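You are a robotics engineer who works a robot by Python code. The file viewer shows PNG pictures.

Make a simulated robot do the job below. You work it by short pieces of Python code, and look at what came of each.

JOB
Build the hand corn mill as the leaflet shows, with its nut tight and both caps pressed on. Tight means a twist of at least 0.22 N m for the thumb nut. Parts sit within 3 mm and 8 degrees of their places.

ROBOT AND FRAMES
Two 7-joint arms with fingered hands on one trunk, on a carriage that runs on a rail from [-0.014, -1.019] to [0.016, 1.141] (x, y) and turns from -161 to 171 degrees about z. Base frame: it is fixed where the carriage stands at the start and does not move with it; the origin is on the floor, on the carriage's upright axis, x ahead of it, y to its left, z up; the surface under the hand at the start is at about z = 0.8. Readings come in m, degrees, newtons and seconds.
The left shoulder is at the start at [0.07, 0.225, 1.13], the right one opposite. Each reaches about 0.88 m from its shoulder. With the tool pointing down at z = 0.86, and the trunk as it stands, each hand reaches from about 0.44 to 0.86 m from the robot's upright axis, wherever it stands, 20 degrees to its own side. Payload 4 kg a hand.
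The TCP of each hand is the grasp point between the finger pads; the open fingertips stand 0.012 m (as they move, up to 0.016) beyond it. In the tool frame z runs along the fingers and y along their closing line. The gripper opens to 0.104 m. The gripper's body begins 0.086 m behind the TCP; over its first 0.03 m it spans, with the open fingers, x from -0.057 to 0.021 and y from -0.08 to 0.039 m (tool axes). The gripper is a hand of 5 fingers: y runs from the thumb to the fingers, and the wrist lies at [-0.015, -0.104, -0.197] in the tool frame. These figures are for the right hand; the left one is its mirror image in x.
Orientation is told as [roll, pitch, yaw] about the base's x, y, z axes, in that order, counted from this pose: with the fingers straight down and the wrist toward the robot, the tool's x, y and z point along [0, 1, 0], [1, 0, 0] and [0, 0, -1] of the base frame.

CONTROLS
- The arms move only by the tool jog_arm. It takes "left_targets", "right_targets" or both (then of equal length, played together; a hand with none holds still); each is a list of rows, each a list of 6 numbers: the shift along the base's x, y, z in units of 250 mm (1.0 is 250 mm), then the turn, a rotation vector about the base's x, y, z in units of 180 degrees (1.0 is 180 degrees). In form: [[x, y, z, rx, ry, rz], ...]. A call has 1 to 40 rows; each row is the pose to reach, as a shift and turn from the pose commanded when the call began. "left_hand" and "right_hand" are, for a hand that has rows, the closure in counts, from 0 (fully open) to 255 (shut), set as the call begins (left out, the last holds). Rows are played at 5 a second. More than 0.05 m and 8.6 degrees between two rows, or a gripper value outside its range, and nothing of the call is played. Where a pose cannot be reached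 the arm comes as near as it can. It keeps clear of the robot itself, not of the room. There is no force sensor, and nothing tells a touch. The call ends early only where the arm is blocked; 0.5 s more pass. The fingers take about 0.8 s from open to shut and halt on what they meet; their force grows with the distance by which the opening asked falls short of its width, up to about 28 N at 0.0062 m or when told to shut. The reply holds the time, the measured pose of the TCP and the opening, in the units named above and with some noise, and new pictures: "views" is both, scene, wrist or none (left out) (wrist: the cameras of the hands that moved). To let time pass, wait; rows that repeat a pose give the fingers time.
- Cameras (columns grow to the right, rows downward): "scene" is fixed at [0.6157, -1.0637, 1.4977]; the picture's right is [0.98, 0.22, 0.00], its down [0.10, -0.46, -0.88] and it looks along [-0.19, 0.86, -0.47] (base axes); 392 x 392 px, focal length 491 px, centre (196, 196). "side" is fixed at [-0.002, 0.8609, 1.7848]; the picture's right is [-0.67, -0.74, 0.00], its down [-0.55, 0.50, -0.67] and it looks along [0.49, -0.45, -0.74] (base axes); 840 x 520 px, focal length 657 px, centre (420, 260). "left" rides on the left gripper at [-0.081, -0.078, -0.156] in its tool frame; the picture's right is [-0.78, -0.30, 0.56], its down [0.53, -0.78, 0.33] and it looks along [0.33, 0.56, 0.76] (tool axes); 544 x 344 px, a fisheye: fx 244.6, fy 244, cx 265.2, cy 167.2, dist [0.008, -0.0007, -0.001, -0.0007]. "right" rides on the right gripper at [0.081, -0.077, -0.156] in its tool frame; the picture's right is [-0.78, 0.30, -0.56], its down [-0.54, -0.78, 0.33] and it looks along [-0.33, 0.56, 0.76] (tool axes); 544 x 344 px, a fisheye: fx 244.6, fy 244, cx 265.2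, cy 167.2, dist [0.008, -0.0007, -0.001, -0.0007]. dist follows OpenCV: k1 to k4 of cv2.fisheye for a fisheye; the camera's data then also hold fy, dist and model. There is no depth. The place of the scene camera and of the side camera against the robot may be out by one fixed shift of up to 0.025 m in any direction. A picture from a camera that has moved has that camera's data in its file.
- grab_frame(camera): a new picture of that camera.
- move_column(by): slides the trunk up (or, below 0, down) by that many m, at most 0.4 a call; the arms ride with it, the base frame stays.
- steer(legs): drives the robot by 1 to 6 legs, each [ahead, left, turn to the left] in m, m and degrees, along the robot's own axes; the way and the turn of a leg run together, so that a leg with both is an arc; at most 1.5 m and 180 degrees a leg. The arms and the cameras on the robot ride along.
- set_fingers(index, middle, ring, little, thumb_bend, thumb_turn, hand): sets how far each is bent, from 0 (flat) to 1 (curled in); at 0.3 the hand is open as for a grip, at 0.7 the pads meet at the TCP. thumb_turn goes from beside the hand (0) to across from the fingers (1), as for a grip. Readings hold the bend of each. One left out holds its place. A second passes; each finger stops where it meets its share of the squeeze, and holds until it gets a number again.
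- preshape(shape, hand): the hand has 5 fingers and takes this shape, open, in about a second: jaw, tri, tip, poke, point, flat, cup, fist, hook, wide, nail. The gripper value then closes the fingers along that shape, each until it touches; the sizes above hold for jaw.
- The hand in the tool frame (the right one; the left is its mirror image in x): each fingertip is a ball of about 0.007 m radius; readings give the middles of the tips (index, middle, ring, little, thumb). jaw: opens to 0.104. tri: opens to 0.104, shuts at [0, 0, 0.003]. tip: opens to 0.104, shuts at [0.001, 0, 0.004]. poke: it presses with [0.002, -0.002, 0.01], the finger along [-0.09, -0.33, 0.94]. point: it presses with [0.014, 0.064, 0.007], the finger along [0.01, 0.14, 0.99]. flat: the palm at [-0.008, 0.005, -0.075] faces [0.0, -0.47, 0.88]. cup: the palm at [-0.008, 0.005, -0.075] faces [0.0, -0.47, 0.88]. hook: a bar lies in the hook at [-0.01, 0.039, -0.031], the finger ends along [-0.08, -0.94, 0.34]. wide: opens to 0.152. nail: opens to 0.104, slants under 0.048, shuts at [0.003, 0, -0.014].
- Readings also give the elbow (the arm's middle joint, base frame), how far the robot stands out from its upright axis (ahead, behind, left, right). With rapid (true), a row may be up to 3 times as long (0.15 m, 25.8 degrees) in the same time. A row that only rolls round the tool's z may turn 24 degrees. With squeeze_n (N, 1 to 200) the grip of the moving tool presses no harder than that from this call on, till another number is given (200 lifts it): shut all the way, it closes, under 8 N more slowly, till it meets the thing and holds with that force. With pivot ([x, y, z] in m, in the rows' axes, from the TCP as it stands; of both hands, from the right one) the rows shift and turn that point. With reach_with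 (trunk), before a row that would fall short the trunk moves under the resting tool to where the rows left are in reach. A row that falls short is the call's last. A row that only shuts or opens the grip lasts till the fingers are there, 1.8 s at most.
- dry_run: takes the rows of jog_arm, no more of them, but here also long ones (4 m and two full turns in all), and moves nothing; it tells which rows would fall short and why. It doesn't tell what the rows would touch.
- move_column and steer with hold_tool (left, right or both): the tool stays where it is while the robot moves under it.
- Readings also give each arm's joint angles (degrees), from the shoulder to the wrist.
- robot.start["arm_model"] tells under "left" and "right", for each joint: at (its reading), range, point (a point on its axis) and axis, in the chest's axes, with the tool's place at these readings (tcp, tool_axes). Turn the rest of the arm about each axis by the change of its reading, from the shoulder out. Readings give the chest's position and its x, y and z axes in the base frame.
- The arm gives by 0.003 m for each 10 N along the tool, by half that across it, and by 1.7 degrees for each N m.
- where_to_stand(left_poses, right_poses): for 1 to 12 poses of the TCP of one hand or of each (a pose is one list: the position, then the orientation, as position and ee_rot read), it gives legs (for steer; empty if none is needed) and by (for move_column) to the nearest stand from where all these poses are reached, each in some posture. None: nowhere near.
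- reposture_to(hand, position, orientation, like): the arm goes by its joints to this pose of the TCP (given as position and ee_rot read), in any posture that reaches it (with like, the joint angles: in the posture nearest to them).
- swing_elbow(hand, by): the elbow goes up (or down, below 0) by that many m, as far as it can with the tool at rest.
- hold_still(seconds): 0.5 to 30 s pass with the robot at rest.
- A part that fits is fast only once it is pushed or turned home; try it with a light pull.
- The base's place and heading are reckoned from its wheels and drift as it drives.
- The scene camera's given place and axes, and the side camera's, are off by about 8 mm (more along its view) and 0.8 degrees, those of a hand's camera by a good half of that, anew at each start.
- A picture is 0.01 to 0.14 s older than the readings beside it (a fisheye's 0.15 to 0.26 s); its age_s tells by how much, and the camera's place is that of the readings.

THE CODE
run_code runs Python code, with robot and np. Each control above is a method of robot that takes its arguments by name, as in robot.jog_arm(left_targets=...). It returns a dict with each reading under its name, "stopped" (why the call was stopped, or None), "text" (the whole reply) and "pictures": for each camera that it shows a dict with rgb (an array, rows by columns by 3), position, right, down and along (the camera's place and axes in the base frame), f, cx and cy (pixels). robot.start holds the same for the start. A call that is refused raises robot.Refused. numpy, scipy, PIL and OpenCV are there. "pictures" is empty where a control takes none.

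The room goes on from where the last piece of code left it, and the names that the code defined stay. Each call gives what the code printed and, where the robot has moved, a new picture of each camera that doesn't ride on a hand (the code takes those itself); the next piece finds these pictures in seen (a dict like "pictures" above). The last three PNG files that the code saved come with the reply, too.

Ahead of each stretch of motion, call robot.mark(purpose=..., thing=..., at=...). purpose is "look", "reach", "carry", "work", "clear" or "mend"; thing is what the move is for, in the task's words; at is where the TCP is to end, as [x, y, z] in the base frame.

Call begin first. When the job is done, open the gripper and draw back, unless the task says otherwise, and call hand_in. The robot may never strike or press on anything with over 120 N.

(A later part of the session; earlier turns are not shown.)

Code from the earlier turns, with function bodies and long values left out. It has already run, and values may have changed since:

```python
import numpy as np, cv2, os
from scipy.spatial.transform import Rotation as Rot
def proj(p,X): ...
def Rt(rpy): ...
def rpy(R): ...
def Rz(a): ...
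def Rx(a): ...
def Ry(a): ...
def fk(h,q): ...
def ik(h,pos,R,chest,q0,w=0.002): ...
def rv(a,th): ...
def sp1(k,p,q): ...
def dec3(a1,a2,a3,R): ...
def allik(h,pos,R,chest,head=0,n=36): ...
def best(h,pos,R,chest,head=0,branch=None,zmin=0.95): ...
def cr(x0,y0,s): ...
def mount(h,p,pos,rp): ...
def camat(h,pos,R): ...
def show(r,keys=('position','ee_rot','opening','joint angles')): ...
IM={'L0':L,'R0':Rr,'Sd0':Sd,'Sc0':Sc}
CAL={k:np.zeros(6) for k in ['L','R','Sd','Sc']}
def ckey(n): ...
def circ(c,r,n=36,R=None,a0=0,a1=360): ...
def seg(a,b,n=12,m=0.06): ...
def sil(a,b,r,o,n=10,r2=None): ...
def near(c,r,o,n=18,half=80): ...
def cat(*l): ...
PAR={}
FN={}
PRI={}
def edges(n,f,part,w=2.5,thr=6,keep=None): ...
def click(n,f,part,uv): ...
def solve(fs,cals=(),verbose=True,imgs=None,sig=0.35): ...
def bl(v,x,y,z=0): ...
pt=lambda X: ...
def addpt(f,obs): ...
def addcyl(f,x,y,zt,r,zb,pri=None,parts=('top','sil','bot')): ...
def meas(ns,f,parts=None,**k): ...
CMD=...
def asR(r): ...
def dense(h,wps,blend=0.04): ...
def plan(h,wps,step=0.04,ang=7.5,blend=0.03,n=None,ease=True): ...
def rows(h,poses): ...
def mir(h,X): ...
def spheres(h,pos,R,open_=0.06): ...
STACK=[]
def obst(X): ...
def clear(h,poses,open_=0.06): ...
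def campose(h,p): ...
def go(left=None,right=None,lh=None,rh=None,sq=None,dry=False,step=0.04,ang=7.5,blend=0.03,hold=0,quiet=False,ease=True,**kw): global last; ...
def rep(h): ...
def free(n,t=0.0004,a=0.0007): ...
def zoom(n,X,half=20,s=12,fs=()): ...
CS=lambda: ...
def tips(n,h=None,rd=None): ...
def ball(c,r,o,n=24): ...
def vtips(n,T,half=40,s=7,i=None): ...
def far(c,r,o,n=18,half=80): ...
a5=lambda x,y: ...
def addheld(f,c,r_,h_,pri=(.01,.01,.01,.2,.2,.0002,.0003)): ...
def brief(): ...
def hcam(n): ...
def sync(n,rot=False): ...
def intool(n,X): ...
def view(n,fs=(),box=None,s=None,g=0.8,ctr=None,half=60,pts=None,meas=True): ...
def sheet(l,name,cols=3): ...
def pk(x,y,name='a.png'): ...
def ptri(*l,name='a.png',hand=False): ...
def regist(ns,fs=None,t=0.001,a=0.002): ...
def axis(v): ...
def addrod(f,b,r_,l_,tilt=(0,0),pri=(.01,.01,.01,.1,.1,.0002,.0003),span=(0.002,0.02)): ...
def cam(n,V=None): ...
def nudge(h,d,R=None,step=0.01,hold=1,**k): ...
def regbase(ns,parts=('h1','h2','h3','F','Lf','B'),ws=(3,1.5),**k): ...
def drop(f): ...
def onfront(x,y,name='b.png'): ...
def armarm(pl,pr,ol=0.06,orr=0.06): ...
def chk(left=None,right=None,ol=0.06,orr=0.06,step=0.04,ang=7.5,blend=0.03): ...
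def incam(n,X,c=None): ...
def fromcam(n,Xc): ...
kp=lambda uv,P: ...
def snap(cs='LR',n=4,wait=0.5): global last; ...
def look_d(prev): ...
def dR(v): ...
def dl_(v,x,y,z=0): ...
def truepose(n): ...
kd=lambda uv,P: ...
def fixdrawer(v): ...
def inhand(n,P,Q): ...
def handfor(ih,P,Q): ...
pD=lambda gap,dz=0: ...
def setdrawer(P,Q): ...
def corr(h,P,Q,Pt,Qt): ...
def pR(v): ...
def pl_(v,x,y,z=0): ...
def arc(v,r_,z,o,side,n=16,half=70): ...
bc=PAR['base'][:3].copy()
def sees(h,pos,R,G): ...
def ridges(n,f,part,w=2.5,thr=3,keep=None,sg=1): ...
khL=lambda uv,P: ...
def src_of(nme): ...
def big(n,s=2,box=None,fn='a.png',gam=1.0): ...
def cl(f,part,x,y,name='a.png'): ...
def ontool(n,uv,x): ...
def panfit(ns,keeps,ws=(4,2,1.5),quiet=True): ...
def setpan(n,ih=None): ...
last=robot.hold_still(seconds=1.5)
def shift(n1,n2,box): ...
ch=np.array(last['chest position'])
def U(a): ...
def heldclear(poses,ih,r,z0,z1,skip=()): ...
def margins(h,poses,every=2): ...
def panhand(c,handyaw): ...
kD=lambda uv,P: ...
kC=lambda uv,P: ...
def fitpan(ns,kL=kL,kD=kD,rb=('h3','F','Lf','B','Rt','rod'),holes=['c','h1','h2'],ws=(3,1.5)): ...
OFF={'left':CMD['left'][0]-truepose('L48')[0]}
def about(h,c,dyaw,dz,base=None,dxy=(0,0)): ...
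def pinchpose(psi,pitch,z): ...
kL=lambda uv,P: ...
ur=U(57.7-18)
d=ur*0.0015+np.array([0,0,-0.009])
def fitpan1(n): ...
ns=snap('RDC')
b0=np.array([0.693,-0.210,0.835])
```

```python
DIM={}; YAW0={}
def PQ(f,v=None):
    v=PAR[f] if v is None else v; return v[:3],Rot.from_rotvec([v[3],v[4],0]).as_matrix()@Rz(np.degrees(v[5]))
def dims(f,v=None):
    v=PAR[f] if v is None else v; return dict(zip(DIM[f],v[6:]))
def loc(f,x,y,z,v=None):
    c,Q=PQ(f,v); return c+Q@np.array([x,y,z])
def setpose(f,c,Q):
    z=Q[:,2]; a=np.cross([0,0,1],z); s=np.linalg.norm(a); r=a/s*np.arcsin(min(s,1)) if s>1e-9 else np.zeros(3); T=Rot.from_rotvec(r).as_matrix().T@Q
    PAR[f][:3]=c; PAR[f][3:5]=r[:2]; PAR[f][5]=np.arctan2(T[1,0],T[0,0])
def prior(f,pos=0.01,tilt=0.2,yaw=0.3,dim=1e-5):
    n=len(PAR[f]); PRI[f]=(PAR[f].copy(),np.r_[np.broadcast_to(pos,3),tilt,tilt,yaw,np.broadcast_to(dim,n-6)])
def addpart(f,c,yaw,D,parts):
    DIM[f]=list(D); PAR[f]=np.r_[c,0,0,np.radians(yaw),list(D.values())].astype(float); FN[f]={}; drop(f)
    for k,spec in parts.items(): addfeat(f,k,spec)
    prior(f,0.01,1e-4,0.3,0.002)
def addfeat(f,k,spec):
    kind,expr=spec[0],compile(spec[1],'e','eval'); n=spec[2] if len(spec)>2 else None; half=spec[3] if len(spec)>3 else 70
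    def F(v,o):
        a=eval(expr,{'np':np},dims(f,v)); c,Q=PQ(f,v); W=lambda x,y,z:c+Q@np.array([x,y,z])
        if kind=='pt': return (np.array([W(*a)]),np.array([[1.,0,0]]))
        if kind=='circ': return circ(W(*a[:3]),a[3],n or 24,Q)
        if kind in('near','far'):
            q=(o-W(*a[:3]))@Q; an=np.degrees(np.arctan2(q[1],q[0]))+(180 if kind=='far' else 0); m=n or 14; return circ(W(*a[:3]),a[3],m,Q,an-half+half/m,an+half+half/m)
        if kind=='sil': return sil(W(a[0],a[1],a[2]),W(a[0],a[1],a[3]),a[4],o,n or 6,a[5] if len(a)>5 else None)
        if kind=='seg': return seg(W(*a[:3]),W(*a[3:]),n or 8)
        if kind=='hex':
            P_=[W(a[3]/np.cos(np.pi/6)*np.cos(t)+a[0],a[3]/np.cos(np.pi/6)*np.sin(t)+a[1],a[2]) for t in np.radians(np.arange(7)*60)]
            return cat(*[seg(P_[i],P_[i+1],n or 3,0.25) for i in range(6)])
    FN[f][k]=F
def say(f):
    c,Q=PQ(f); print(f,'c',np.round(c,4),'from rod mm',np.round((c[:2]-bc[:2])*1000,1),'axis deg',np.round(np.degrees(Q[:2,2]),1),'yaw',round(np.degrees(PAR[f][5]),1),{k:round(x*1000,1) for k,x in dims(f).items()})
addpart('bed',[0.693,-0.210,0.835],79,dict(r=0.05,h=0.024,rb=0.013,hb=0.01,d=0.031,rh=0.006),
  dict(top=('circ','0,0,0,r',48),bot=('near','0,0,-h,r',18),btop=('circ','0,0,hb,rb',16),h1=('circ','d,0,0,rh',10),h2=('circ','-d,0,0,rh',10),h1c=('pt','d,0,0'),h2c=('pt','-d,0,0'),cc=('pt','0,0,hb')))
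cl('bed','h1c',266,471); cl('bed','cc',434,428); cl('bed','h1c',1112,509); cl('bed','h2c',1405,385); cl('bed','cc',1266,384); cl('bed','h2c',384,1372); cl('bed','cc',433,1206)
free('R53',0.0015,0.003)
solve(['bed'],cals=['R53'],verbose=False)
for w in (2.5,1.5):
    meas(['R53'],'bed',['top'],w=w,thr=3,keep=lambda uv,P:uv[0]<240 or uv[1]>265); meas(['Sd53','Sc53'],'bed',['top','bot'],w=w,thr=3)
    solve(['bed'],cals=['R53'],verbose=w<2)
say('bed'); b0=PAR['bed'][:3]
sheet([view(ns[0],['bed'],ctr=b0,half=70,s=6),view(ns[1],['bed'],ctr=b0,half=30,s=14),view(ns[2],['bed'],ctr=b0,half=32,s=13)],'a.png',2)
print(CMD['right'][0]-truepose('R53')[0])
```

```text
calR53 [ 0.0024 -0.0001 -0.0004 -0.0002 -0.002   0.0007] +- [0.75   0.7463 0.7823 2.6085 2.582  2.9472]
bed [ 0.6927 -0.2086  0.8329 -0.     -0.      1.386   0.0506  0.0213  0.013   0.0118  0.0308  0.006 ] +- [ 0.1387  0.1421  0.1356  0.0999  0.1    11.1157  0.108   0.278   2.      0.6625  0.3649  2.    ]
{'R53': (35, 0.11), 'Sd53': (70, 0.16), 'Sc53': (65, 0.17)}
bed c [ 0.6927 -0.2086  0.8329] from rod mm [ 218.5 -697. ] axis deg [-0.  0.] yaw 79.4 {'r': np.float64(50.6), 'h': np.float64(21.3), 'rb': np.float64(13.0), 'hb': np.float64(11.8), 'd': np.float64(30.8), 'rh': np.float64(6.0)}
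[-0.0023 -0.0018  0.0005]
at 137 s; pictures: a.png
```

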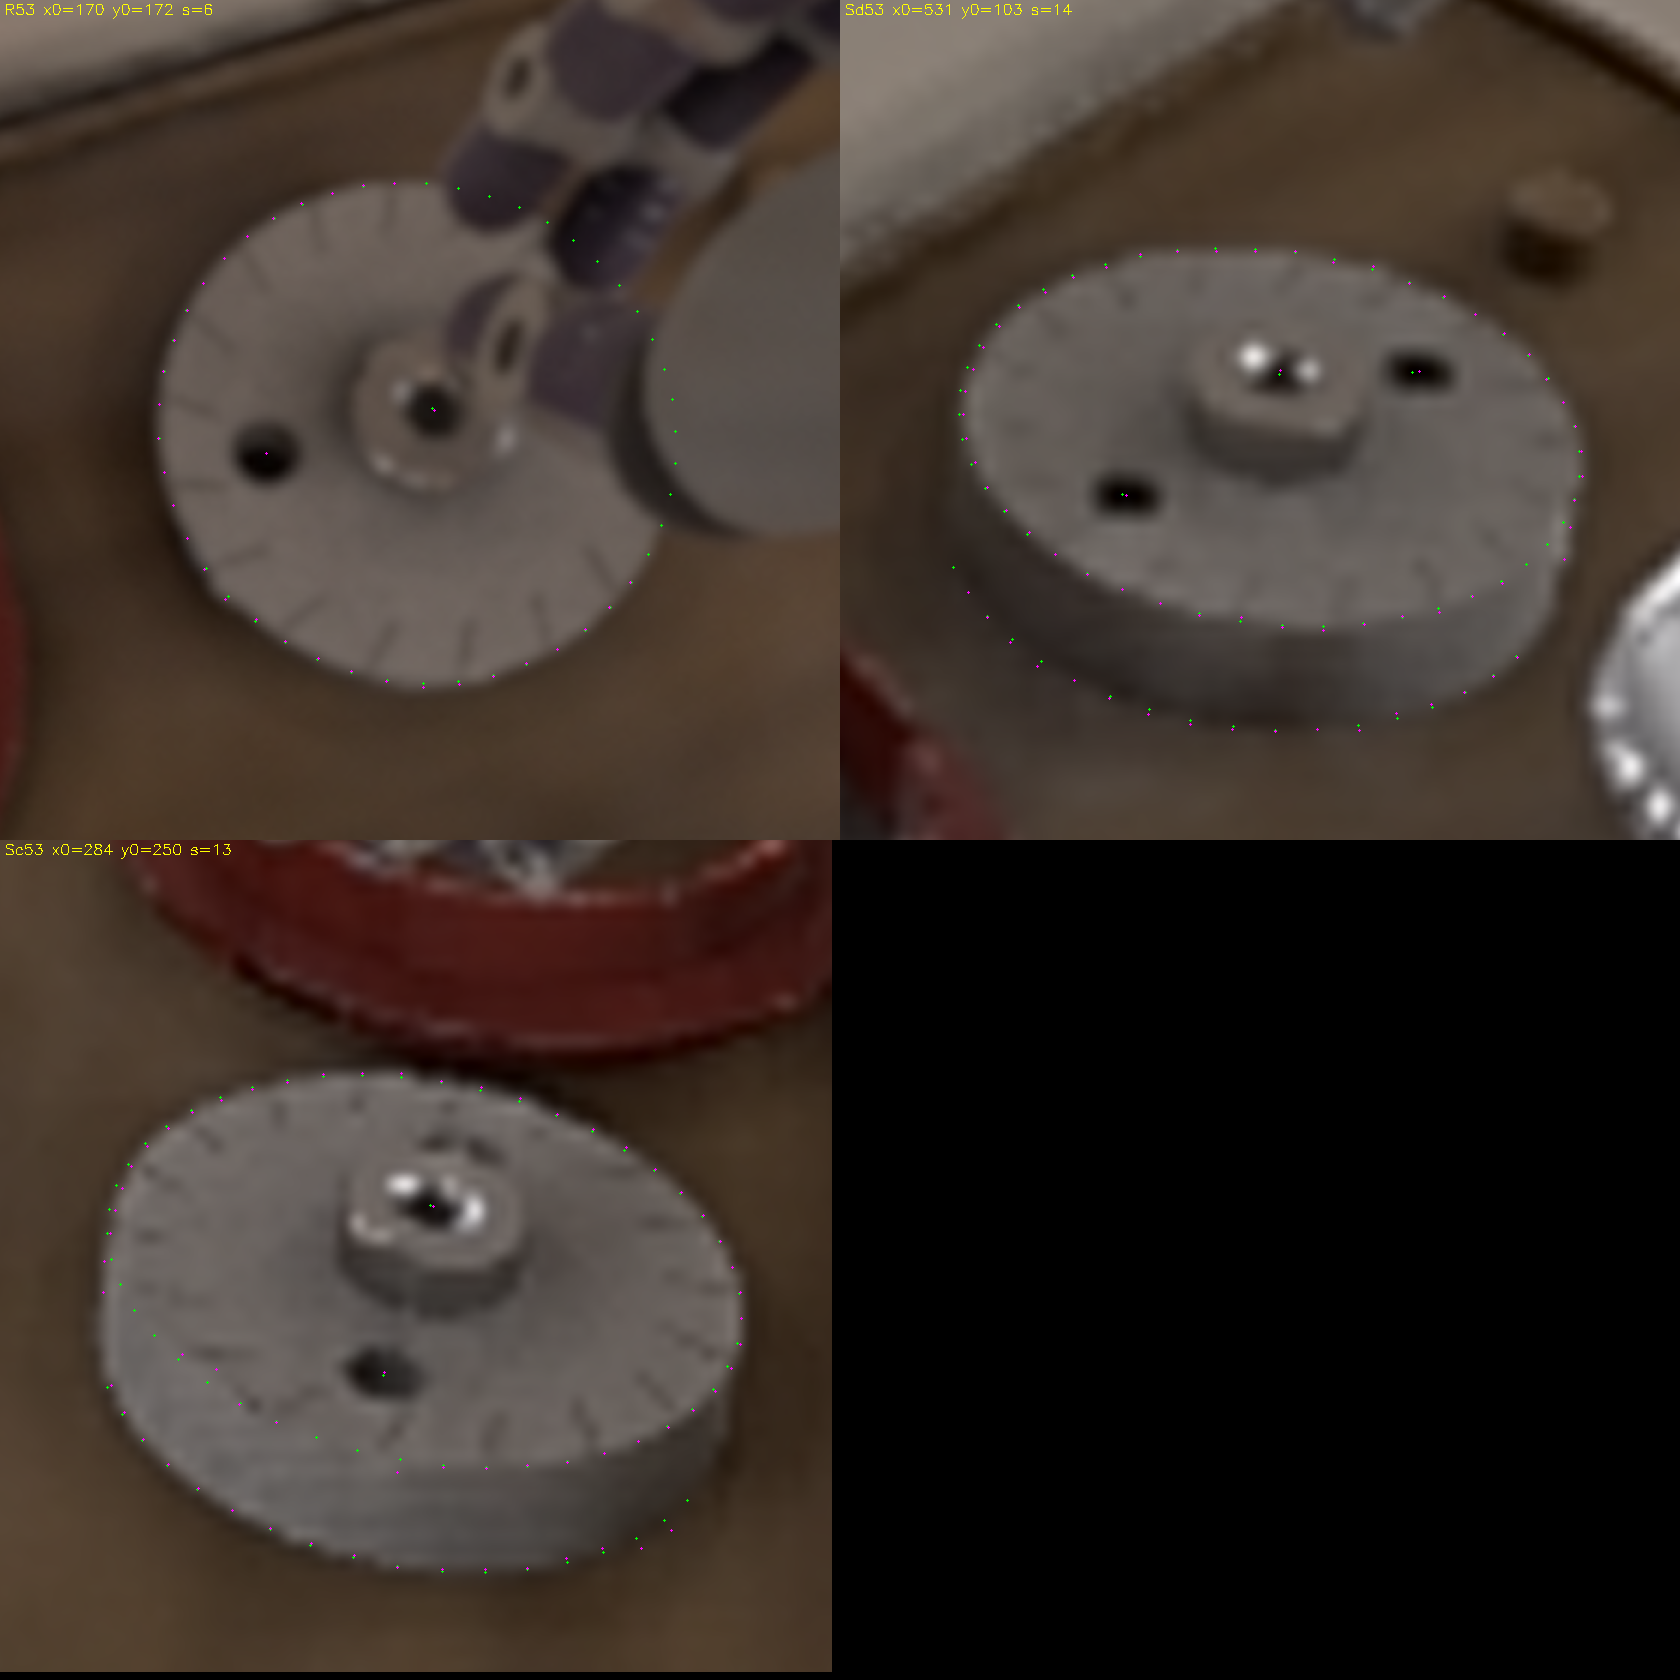

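```python
for n in IM:
    if n[0] in 'LR' and 'read' in IM[n]:
        h={'L':'left','R':'right'}[n[0]]; r=IM[n]['read']
        if r.get(h+'_opening',0)>0.06: print(n,r[h+'_shape'],r[h+'_opening'],r[h+'_bend'],r[h+'_fingertips'],r[h+'_ee_rot'],r[h+'_position'])
```

```text
L2 wide 0.151 [0.15, 0.17, 0.16, 0.03, 0.0, 1.0] [[-0.0061, 0.0817, -0.0142], [0.0115, 0.0822, -0.0119], [0.0282, 0.0789, -0.0126], [0.0446, 0.0748, -0.0356], [-0.0009, -0.0829, -0.0133]] [-21.8, 0.2, -22.0] [0.4262, 0.3004, 0.9797]
R2 jaw 0.1036 [0.3, 0.3, 0.3, 0.3, 0.3, 0.97] [[0.0051, 0.0586, 0.0029], [-0.0115, 0.059, 0.0043], [-0.028, 0.0583, 0.0002], [-0.0433, 0.0572, -0.0192], [0.0001, -0.059, 0.0017]] [9.8, -0.1, 29.9] [0.5804, 0.0785, 1.0198]
L3 wide 0.1521 [0.14, 0.16, 0.11, 0.0, 0.0, 1.0] [[-0.0061, 0.0817, -0.0142], [0.009, 0.0822, -0.0128], [0.0279, 0.085, -0.018], [0.0454, 0.0777, -0.0383], [0.0004, -0.0828, -0.0153]] [-22.1, -0.5, -22.1] [0.4284, 0.2956, 0.8314]
R3 jaw 0.1036 [0.3, 0.3, 0.3, 0.3, 0.3, 0.97] [[0.0051, 0.0586, 0.0029], [-0.0115, 0.059, 0.0043], [-0.028, 0.0583, 0.0002], [-0.0433, 0.0572, -0.0192], [0.0001, -0.059, 0.0017]] [9.8, -0.1, 29.9] [0.5807, 0.0784, 1.0194]
L4 wide 0.1521 [0.14, 0.16, 0.11, 0.0, 0.0, 1.0] [[-0.0061, 0.0817, -0.0142], [0.009, 0.0822, -0.0128], [0.0279, 0.085, -0.018], [0.0454, 0.0777, -0.0383], [0.0004, -0.0828, -0.0153]] [-22.1, -0.5, -22.1] [0.4284, 0.2956, 0.8314]
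R4 jaw 0.1036 [0.3, 0.3, 0.3, 0.3, 0.3, 0.97] [[0.0051, 0.0586, 0.0029], [-0.0115, 0.059, 0.0043], [-0.028, 0.0583, 0.0002], [-0.0433, 0.0572, -0.0192], [0.0001, -0.059, 0.0017]] [9.8, -0.1, 29.9] [0.5807, 0.0784, 1.0194]
L5 wide 0.1518 [0.14, 0.16, 0.13, 0.0, 0.0, 1.0] [[-0.0061, 0.0817, -0.0142], [0.0108, 0.0827, -0.0133], [0.0272, 0.0842, -0.0168], [0.0454, 0.0777, -0.0383], [0.0004, -0.0828, -0.0153]] [-22.1, -0.1, -22.1] [0.4926, 0.2711, 0.8685]
R5 jaw 0.1036 [0.3, 0.3, 0.3, 0.3, 0.3, 0.97] [[0.0051, 0.0586, 0.0029], [-0.0115, 0.059, 0.0043], [-0.028, 0.0583, 0.0002], [-0.0433, 0.0572, -0.0192], [0.0001, -0.059, 0.0017]] [9.6, -0.1, 29.9] [0.5802, 0.0787, 1.0201]
L6 wide 0.1518 [0.14, 0.16, 0.13, 0.0, 0.0, 1.0] [[-0.0061, 0.0817, -0.0142], [0.0108, 0.0827, -0.0133], [0.0272, 0.0842, -0.0168], [0.0454, 0.0777, -0.0383], [0.0004, -0.0828, -0.0153]] [-22.2, 0.0, -22.1] [0.4985, 0.2676, 0.8247]
R6 jaw 0.1036 [0.3, 0.3, 0.3, 0.3, 0.3, 0.97] [[0.0051, 0.0586, 0.0029], [-0.0115, 0.059, 0.0043], [-0.028, 0.0583, 0.0002], [-0.0433, 0.0572, -0.0192], [0.0001, -0.059, 0.0017]] [9.8, 0.0, 29.8] [0.5804, 0.0785, 1.0198]
L7 fingers 0.0837 [0.29, 0.23, 0.3, 0.0, 0.02, 1.0] [[-0.012, 0.0618, -0.0002], [0.0135, 0.0707, 0.0], [0.0332, 0.0597, -0.0022], [0.0469, 0.0783, -0.038], [0.0143, -0.0333, 0.0041]] [-22.1, -0.5, -22.0] [0.4978, 0.2681, 0.8279]
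R7 jaw 0.1036 [0.3, 0.3, 0.3, 0.3, 0.3, 0.97] [[0.0051, 0.0586, 0.0029], [-0.0115, 0.059, 0.0043], [-0.028, 0.0583, 0.0002], [-0.0433, 0.0572, -0.0192], [0.0001, -0.059, 0.0017]] [9.8, 0.0, 29.8] [0.58, 0.0785, 1.02]
L8 wide 0.1281 [0.13, 0.15, 0.12, 0.0, 0.0, 0.99] [[-0.0068, 0.0837, -0.016], [0.0116, 0.0843, -0.0138], [0.0318, 0.084, -0.017], [0.0463, 0.0781, -0.0378], [0.004, -0.0804, -0.0116]] [-22.2, -0.2, -22.1] [0.4992, 0.269, 0.8261]
R8 jaw 0.1036 [0.3, 0.3, 0.3, 0.3, 0.3, 0.97] [[0.0051, 0.0586, 0.0029], [-0.0115, 0.059, 0.0043], [-0.028, 0.0583, 0.0002], [-0.0433, 0.0572, -0.0192], [0.0001, -0.059, 0.0017]] [9.8, 0.0, 29.8] [0.5803, 0.0784, 1.0199]
L9 wide 0.1196 [0.27, 0.26, 0.25, 0.2, 0.07, 0.97] [[-0.0056, 0.0662, -0.0017], [0.0112, 0.0657, 0.0], [0.0269, 0.0675, -0.0039], [0.0428, 0.0644, -0.0235], [0.0002, -0.0679, -0.0028]] [-22.2, -0.1, -21.9] [0.5161, 0.2552, 0.8234]
R9 jaw 0.1036 [0.3, 0.3, 0.3, 0.3, 0.3, 0.97] [[0.0051, 0.0586, 0.0029], [-0.0115, 0.059, 0.0043], [-0.028, 0.0583, 0.0002], [-0.0433, 0.0572, -0.0192], [0.0001, -0.059, 0.0017]] [9.8, -0.1, 29.8] [0.5804, 0.0784, 1.0198]
L10 wide 0.0922 [0.36, 0.36, 0.38, 0.42, 0.34, 0.98] [[-0.006, 0.052, 0.0038], [0.0114, 0.0522, 0.0045], [0.0276, 0.0486, -0.0003], [0.0436, 0.0464, -0.0134], [0.0006, -0.0559, 0.0031]] [-22.2, -0.1, -22.1] [0.5154, 0.2557, 0.8581]
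R10 jaw 0.1036 [0.3, 0.3, 0.3, 0.3, 0.3, 0.97] [[0.0051, 0.0586, 0.0029], [-0.0115, 0.059, 0.0043], [-0.028, 0.0583, 0.0002], [-0.0433, 0.0572, -0.0192], [0.0001, -0.059, 0.0017]] [9.8, -0.1, 29.8] [0.5808, 0.0784, 1.0196]
L11 wide 0.0901 [0.36, 0.37, 0.36, 0.39, 0.35, 0.98] [[-0.0064, 0.0506, 0.0039], [0.0115, 0.0487, 0.0038], [0.0272, 0.0509, 0.0003], [0.0425, 0.0484, -0.015], [-0.0004, -0.0513, 0.0044]] [-22.4, -0.2, -50.1] [0.4491, 0.6849, 0.8595]
L12 wide 0.0901 [0.36, 0.37, 0.36, 0.36, 0.35, 0.98] [[-0.0064, 0.0506, 0.0039], [0.0115, 0.0487, 0.0038], [0.0264, 0.0519, 0.0001], [0.0423, 0.051, -0.0154], [-0.0001, -0.0524, 0.003]] [-22.0, -0.1, -60.1] [0.4609, 0.69, 0.9797]
L15 wide 0.0901 [0.36, 0.37, 0.36, 0.36, 0.35, 0.98] [[-0.0064, 0.0506, 0.0039], [0.0115, 0.0487, 0.0038], [0.0264, 0.0519, 0.0001], [0.0423, 0.051, -0.0154], [-0.0001, -0.0524, 0.003]] [-22.0, -0.1, -60.1] [0.4606, 0.6899, 0.9798]
L16 wide 0.0901 [0.36, 0.37, 0.36, 0.36, 0.35, 0.98] [[-0.0064, 0.0506, 0.0039], [0.0115, 0.0487, 0.0038], [0.0264, 0.0519, 0.0001], [0.0423, 0.051, -0.0154], [-0.0001, -0.0524, 0.003]] [-22.0, -0.1, -60.1] [0.4607, 0.6899, 0.9799]
L17 wide 0.0901 [0.36, 0.37, 0.36, 0.36, 0.35, 0.98] [[-0.0064, 0.0506, 0.0039], [0.0115, 0.0487, 0.0038], [0.0264, 0.0519, 0.0001], [0.0423, 0.051, -0.0154], [-0.0001, -0.0524, 0.003]] [-22.0, -0.1, -60.1] [0.4606, 0.69, 0.9798]
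L18 wide 0.0901 [0.36, 0.37, 0.36, 0.36, 0.35, 0.98] [[-0.0064, 0.0506, 0.0039], [0.0115, 0.0487, 0.0038], [0.0264, 0.0519, 0.0001], [0.0423, 0.051, -0.0154], [-0.0001, -0.0524, 0.003]] [-22.0, -0.1, -60.1] [0.4606, 0.69, 0.9798]
L19 wide 0.0901 [0.36, 0.37, 0.36, 0.36, 0.35, 0.98] [[-0.0064, 0.0506, 0.0039], [0.0115, 0.0487, 0.0038], [0.0264, 0.0519, 0.0001], [0.0423, 0.051, -0.0154], [-0.0001, -0.0524, 0.003]] [-22.0, -0.1, -60.1] [0.4607, 0.6893, 0.979]
L20 tip 0.092 [0.31, 0.9, 0.92, 0.93, 0.35, 0.97] [[-0.0014, 0.0585, 0.0018], [0.0091, -0.0022, -0.0426], [0.0251, -0.007, -0.05], [0.0361, -0.0099, -0.0562], [0.0001, -0.0584, 0.0015]] [-10.0, -0.2, -50.2] [0.4614, 0.5602, 1.1289]
R32 tri 0.0955 [0.3, 0.3, 0.95, 0.96, 0.35, 0.97] [[0.0082, 0.0595, 0.0033], [-0.009, 0.0596, 0.0046], [-0.0256, -0.0066, -0.056], [-0.0356, -0.008, -0.0619], [0.0001, -0.0584, 0.0015]] [0.4, 0.2, -90.6] [0.5433, 0.1328, 0.9189]
R33 tri 0.0955 [0.3, 0.3, 0.95, 0.96, 0.35, 0.97] [[0.0082, 0.0595, 0.0033], [-0.009, 0.0596, 0.0046], [-0.0256, -0.0066, -0.056], [-0.0356, -0.008, -0.0619], [0.0001, -0.0584, 0.0015]] [0.0, -0.1, -90.7] [0.5423, 0.1319, 0.8388]
R34 tri 0.0756 [0.4, 0.39, 1.0, 1.0, 0.44, 0.99] [[0.0093, 0.047, 0.0042], [-0.0086, 0.0476, 0.0044], [-0.0253, -0.0036, -0.0653], [-0.0372, -0.0062, -0.0691], [-0.0007, -0.0435, 0.0031]] [0.0, -0.1, -90.7] [0.5431, 0.133, 0.8776]
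R35 tri 0.0723 [0.39, 0.39, 1.0, 1.0, 0.47, 0.99] [[0.0093, 0.047, 0.0042], [-0.0086, 0.0476, 0.0044], [-0.025, -0.0047, -0.0653], [-0.0372, -0.0062, -0.0691], [0.001, -0.0438, 0.0033]] [2.3, 0.1, -19.2] [0.4161, 0.3224, 0.8424]
R36 tri 0.0713 [0.39, 0.39, 1.0, 1.0, 0.48, 0.99] [[0.0093, 0.047, 0.0042], [-0.0086, 0.0476, 0.0044], [-0.025, -0.0047, -0.0653], [-0.0372, -0.0062, -0.0691], [0.0, -0.0429, 0.0029]] [3.0, -1.3, -18.4] [0.4243, 0.3457, 0.8406]
at 137 s; pictures: none, as the robot has not moved
```

```python
sheet([view('R2',[],box=(170,70,350,290),s=4),view('L10',[],box=(190,70,370,290),s=4),view('L20',[],box=(190,70,370,290),s=4),view('R33',[],box=(170,70,350,290),s=4)],'a.png',2)
```

```text
at 137 s; pictures: a.png
```

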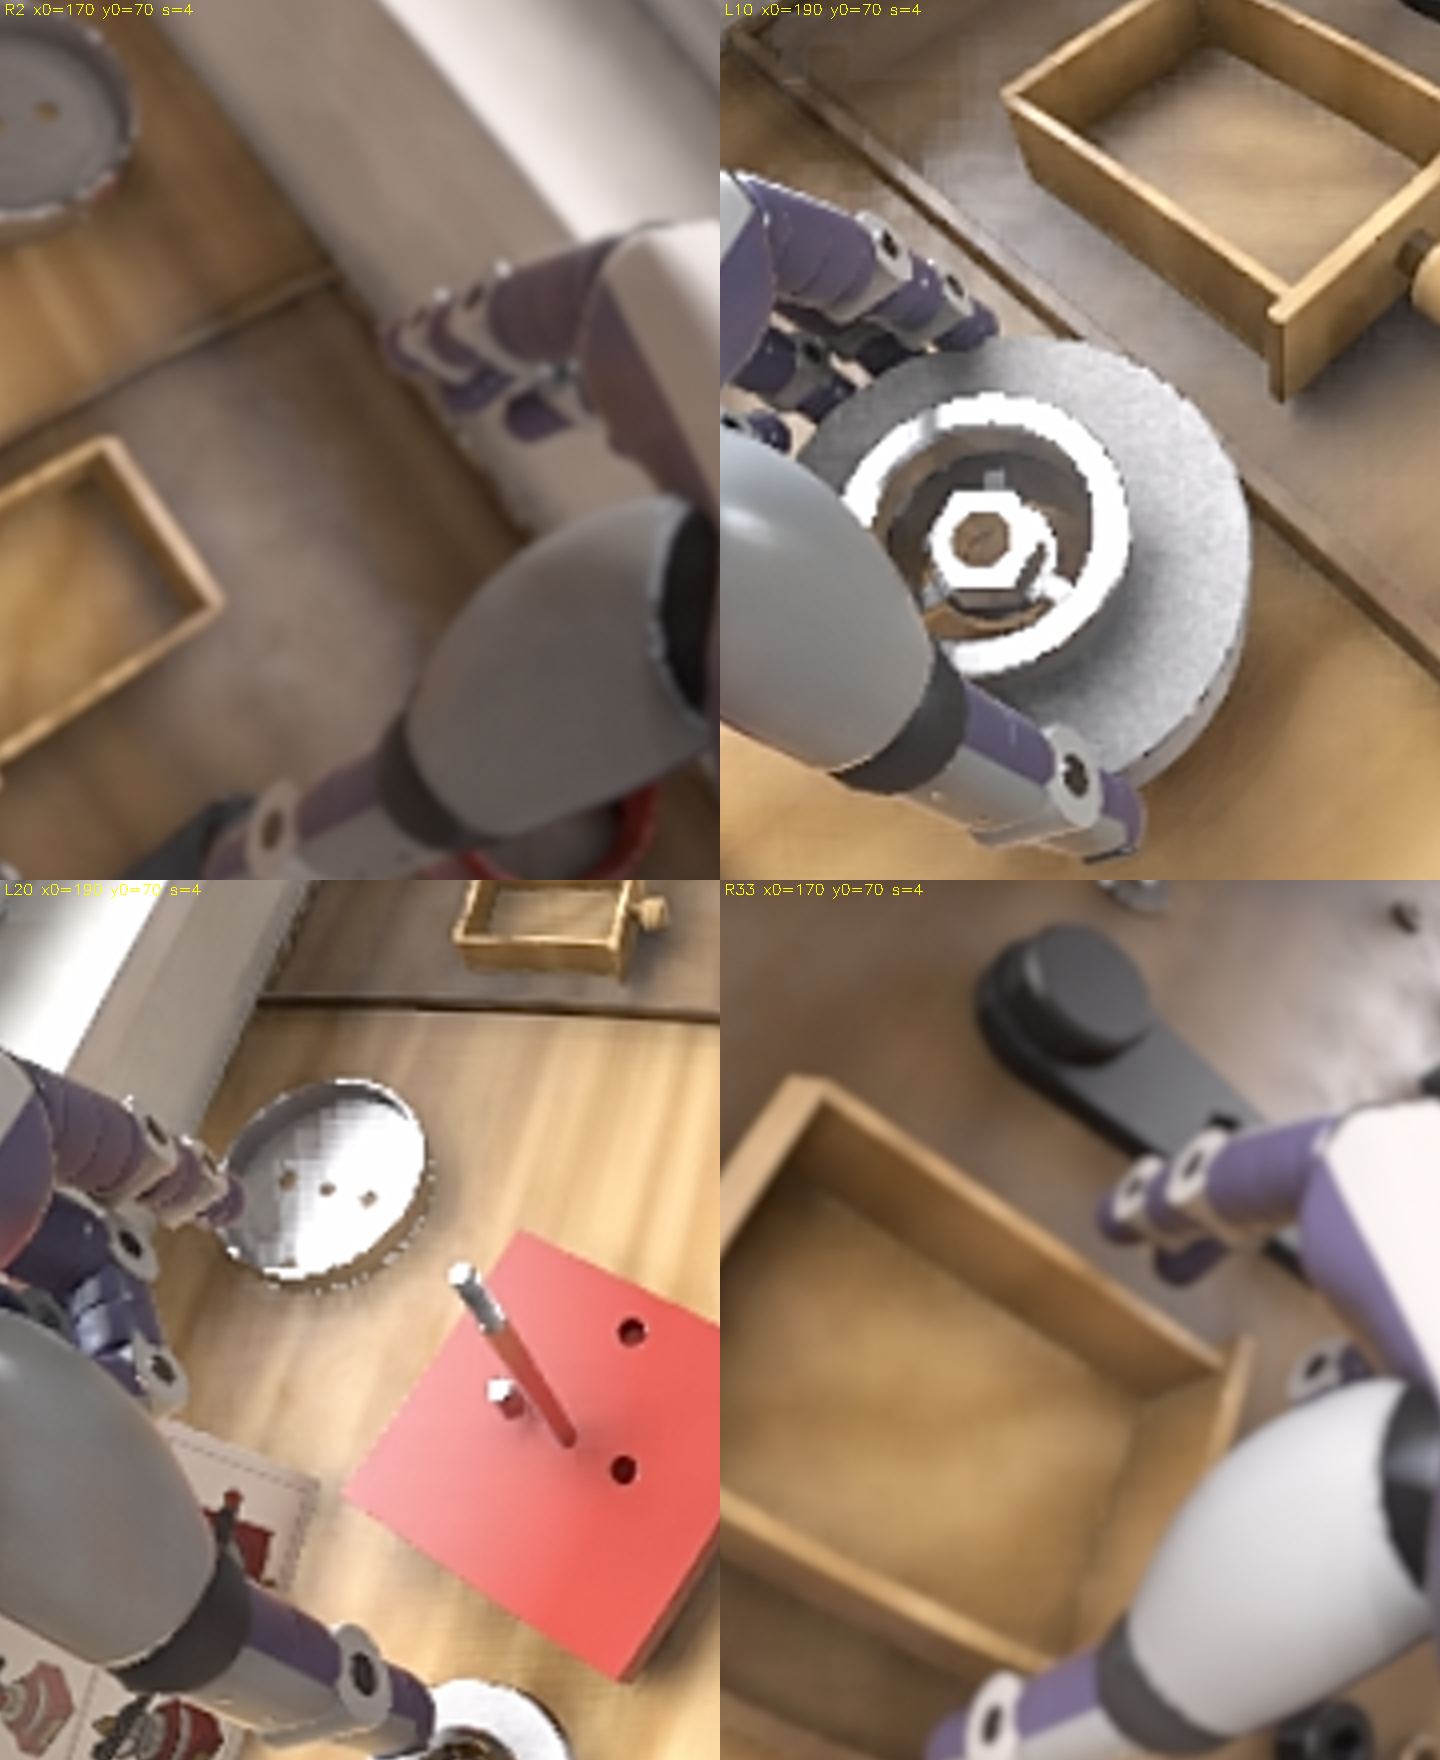

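```python
for nme,xy,xs_ in [('thumbIP',(362,1668),(-0.007,-0.009,-0.011)),('DIP',(213,1170),(-0.009,-0.011,-0.013)),('PIP',(155,1131),(-0.011,-0.013,-0.015)),('thumbIP10',(1075,772),(-0.007,-0.009,-0.011)),('DIP10',(952,287),(-0.012,-0.014,-0.016)),('PIP10',(888,243),(-0.012,-0.014,-0.016))]:
    n,uv=pk(*xy); print(nme,[np.round(ontool(n,uv,x),4) for x in xs_])
print(PAR['runH'], np.round(intool('L10',PAR['runH'][:3]),4))
```

```text
thumbIP [array([-0.007 , -0.0547, -0.0188]), array([-0.009 , -0.0555, -0.0225]), array([-0.011 , -0.0563, -0.0262])]
DIP [array([-0.009 ,  0.0527, -0.0152]), array([-0.011 ,  0.0489, -0.0191]), array([-0.013 ,  0.0452, -0.023 ])]
PIP [array([-0.011 ,  0.0494, -0.0371]), array([-0.013 ,  0.0456, -0.0404]), array([-0.015 ,  0.0418, -0.0438])]
thumbIP10 [array([-0.007 , -0.052 , -0.0193]), array([-0.009 , -0.0528, -0.0229]), array([-0.011 , -0.0537, -0.0266])]
DIP10 [array([-0.012 ,  0.0529, -0.0122]), array([-0.014 ,  0.049 , -0.0164]), array([-0.016 ,  0.045 , -0.0205])]
PIP10 [array([-0.012 ,  0.0534, -0.033 ]), array([-0.014 ,  0.0494, -0.0366]), array([-0.016 ,  0.0455, -0.0401])]
[ 0.5178  0.2582  0.8598  0.0286 -0.0322  0.05    0.0249] [ 0.0011  0.0014 -0.0031]
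at 137 s; pictures: none, as the robot has not moved
```

```python
OFF['right']=CMD['right'][0]-truepose('R53')[0]
def stonegrip(h,c,yaw,depth=0.007,roll=22,dz=0):
    R=Rt([roll if h=='right' else -roll,0,yaw]); p=np.array(c)-R@np.array([0,0,0.003]); p[2]=c[2]-depth+dz
    return p+OFF[h],R
gB=stonegrip('right',PAR['bed'][:3],-45); print(gB[0])
run0=np.array([0.4794,0.6555,0.829])
for z in (0.93,0.96,0.99):
  for yaw in (-60,-75,-90):
    p,R=np.r_[run0[:2],z],Rt([-22,0,yaw]); print(z,yaw,[sees('left',p,R,np.r_[bc[:2],zz]) for zz in(0.87,0.92,1.0,1.045,1.08)],np.round(proj(camat('left',p,R),np.r_[bc[:2],1.06])),int(best('left',p,R,ch,branch=1)[0]),int(best('left',np.r_[bc[:2],1.07],R,ch,branch=1)[0]))
print(CMD['left'][0])
```

```text
[ 0.6896 -0.2112  0.8265]
0.93 -60 [np.True_, np.True_, np.True_, False, False] [[278. -38.]] 40 40
0.93 -75 [np.True_, np.True_, np.True_, False, False] [[230. -28.]] 33 38
0.93 -90 [np.True_, np.True_, np.True_, np.False_, False] [[185. -12.]] 27 28
0.96 -60 [np.True_, np.True_, np.True_, np.False_, False] [[285.  -8.]] 39 40
0.96 -75 [np.True_, np.True_, np.True_, np.True_, False] [[239.  -0.]] 31 38
0.96 -90 [np.False_, np.True_, np.True_, np.True_, False] [[196.  14.]] 25 28
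0.99 -60 [np.True_, np.True_, np.True_, np.True_, np.False_] [[291.  19.]] 37 40
0.99 -75 [np.True_, np.True_, np.True_, np.True_, np.False_] [[248.  26.]] 29 38
0.99 -90 [np.False_, np.False_, np.True_, np.True_, np.True_] [[207.  39.]] 23 28
[0.5255 0.5359 0.8844]
at 137 s; pictures: none, as the robot has not moved
```

```python
pL=CMD['left'][0]
wl=[(pL+[0,0,0.035],None),(pL+[0.0,0.04,0.07],[-8,-4,-122]),(np.r_[run0[:2]+[-0.003,0.002],1.0],[-22,0,-60])]
wr=[(gB[0]+[0,0,0.025],gB[1])]
chk(left=wl,right=wr,ol=0.017)
robot.mark(purpose='reach',thing='bed stone',at=[float(x) for x in gB[0]])
go(left=wl,right=wr,rh=0,sq=200)
ns=snap('LRDC'); print(last['right_fingertips'])
def vt(n): return tips(n)
b0=PAR['bed'][:3]; drop('bed')
sheet([view(ns[1],['bed'],ctr=b0,half=105,s=4),view(ns[2],['bed'],ctr=b0,half=42,s=10),view(ns[3],['bed'],ctr=b0,half=42,s=10),view(ns[0],['base'],box=(130,0,410,280),s=3)],'a.png',2)
```

```text
left 14 rows {'rod': (0.026, 0, 15), 'base': (0.026, 0, 23), 'stack0': (0.01, 0, 23)}
right 14 rows {'table': (0.031, 13, 18), 'wall': (0.03, 11, 14)}
arm-arm (np.float64(0.617), 0)
every row is in reach
left 
t 140.3 left pos [0.4772, 0.657, 0.9987] err mm [ 0.8 -0.5 -1.3] rot [-22.1, -0.4, -60.2] open 0.0216 q [106.5, 71.2, -123.2, 83.8, -37.6, 69.0, 121.7]
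t 140.3 right pos [0.6887, -0.2095, 0.8509] err mm [-0.9  1.7 -0.6] rot [22.2, -0.1, -44.8] open 0.1039 q [75.6, 56.3, -106.8, 63.7, -124.3, 26.8, -89.6]
L54 tcp from cam [0.4774 0.6555 0.9989] [-22.2   -0.35 -60.33] minus cmd mm [ 1.  -2.  -1.1]
R54 tcp from cam [ 0.6882 -0.2089  0.8509] [ 22.22  -0.05 -44.84] minus cmd mm [-1.4  2.3 -0.6]
[[0.0084, 0.0586, 0.003], [-0.0095, 0.0595, 0.0038], [-0.0252, -0.0071, -0.0561], [-0.0375, -0.0094, -0.0616], [0.0002, -0.0599, 0.0009]]
at 141 s; pictures: scene, side, a.png
```

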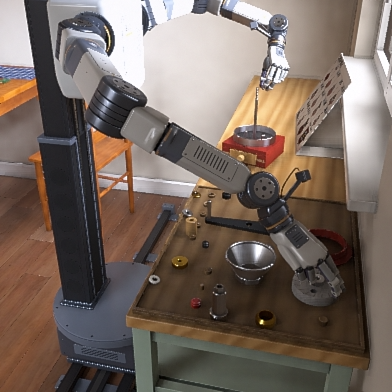

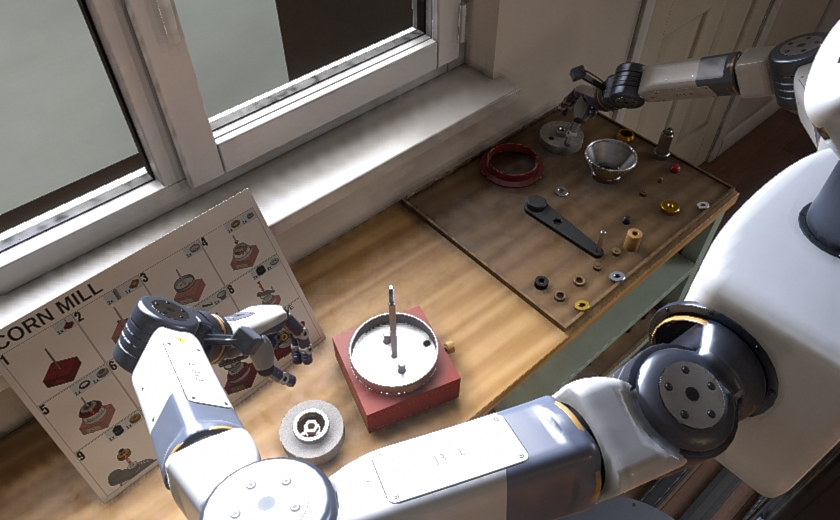

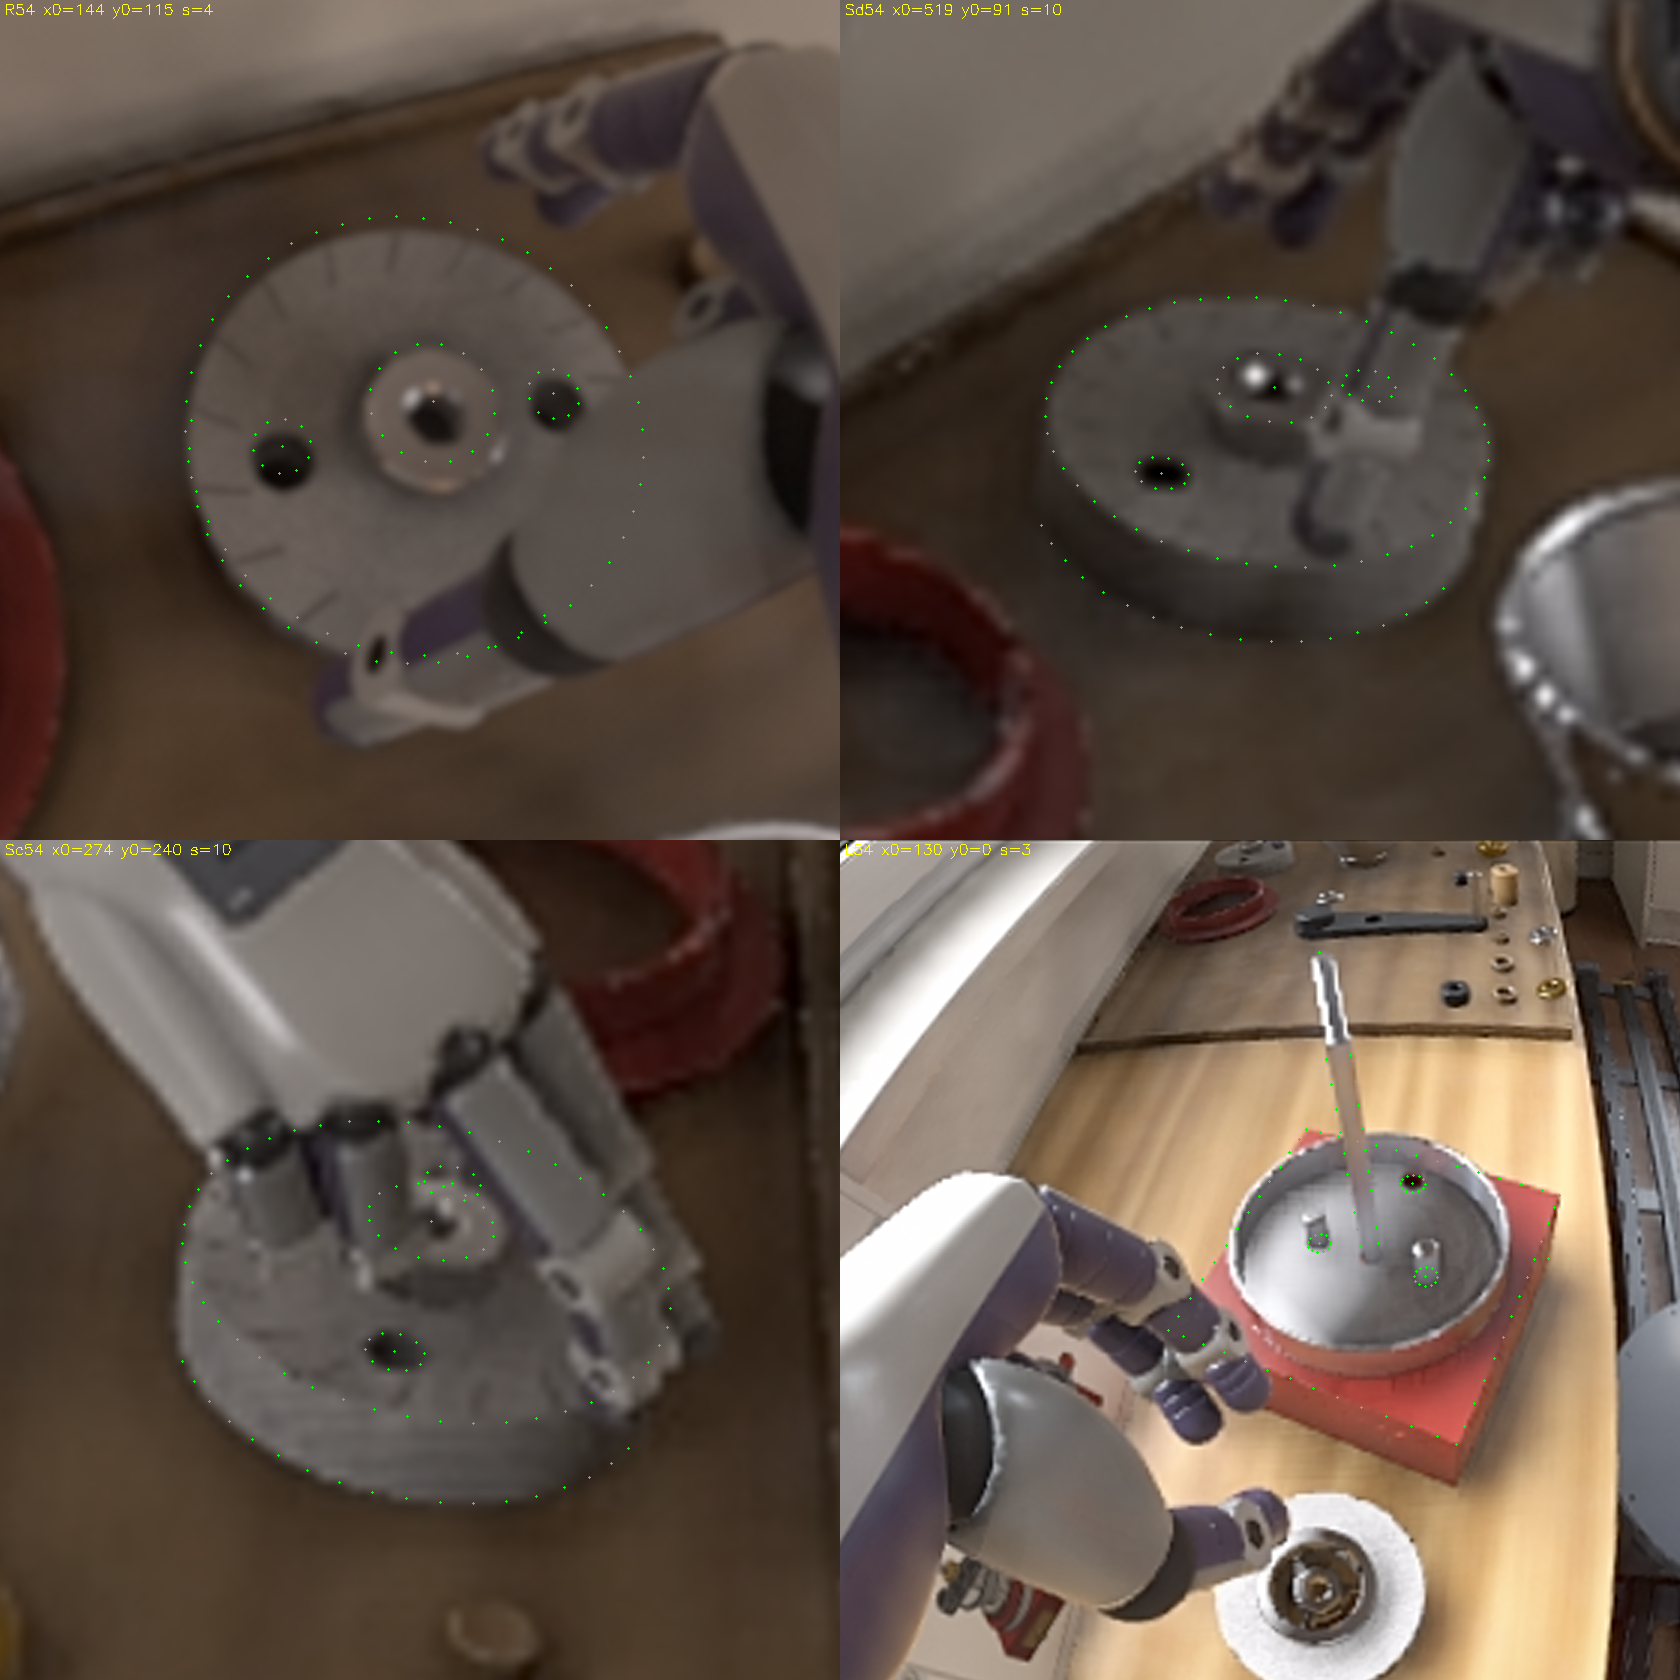

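```python
def regon(n,f,parts,keep=None,ws=(4,2,1.5),thr=3,t=0.002,a=0.003):
    for w in ws:
        meas([n],f,parts,w=w,thr=thr,keep=keep); 
        import io,contextlib
        with contextlib.redirect_stdout(io.StringIO()): regist([n],[f],t,a)
    h={'L':'left','R':'right'}[n[0]]; print('reg',n,np.round(CAL[n]*1000,1),'cmd-true',np.round((IM[n]['cmd'][0]-truepose(n)[0])*1000,1),np.round(rpy(truepose(n)[1]),2))
kR=lambda uv,P: not(uv[1]>205 and uv[0]>222+max(0,(275-uv[1]))*0.95)
regon('R54','bed',['top','h1','h2'],keep=kR)
p,R=truepose('R54'); T_=p+np.array(last['right_fingertips'])@R.T-PAR['bed'][:3]
print(np.round(T_*1000,1), np.round(np.hypot(T_[:,0],T_[:,1])*1000,1))
sheet([view('R54',['bed'],ctr=b0,half=105,s=4,pts=T_+PAR['bed'][:3]),view('Sd54',['bed'],ctr=b0,half=42,s=10,pts=T_+PAR['bed'][:3]),view('Sc54',['bed'],ctr=b0,half=42,s=10,pts=T_+PAR['bed'][:3])],'a.png',2)
```

```text
reg R54 [ 2.9 -0.6  1.   0.1 -1.4 -0.9] cmd-true [-1.6 -1.8 -0.5] [ 22.28  -0.09 -44.89]
[[ 46.4 -35.9  19.5]
 [ 35.5 -48.1  12. ]
 [-38.  -27.4  61.4]
 [-49.1 -35.3  61.8]
 [-43.5  41.8  18.2]] [58.6 59.8 46.8 60.5 60.3]
at 141 s; pictures: a.png
```

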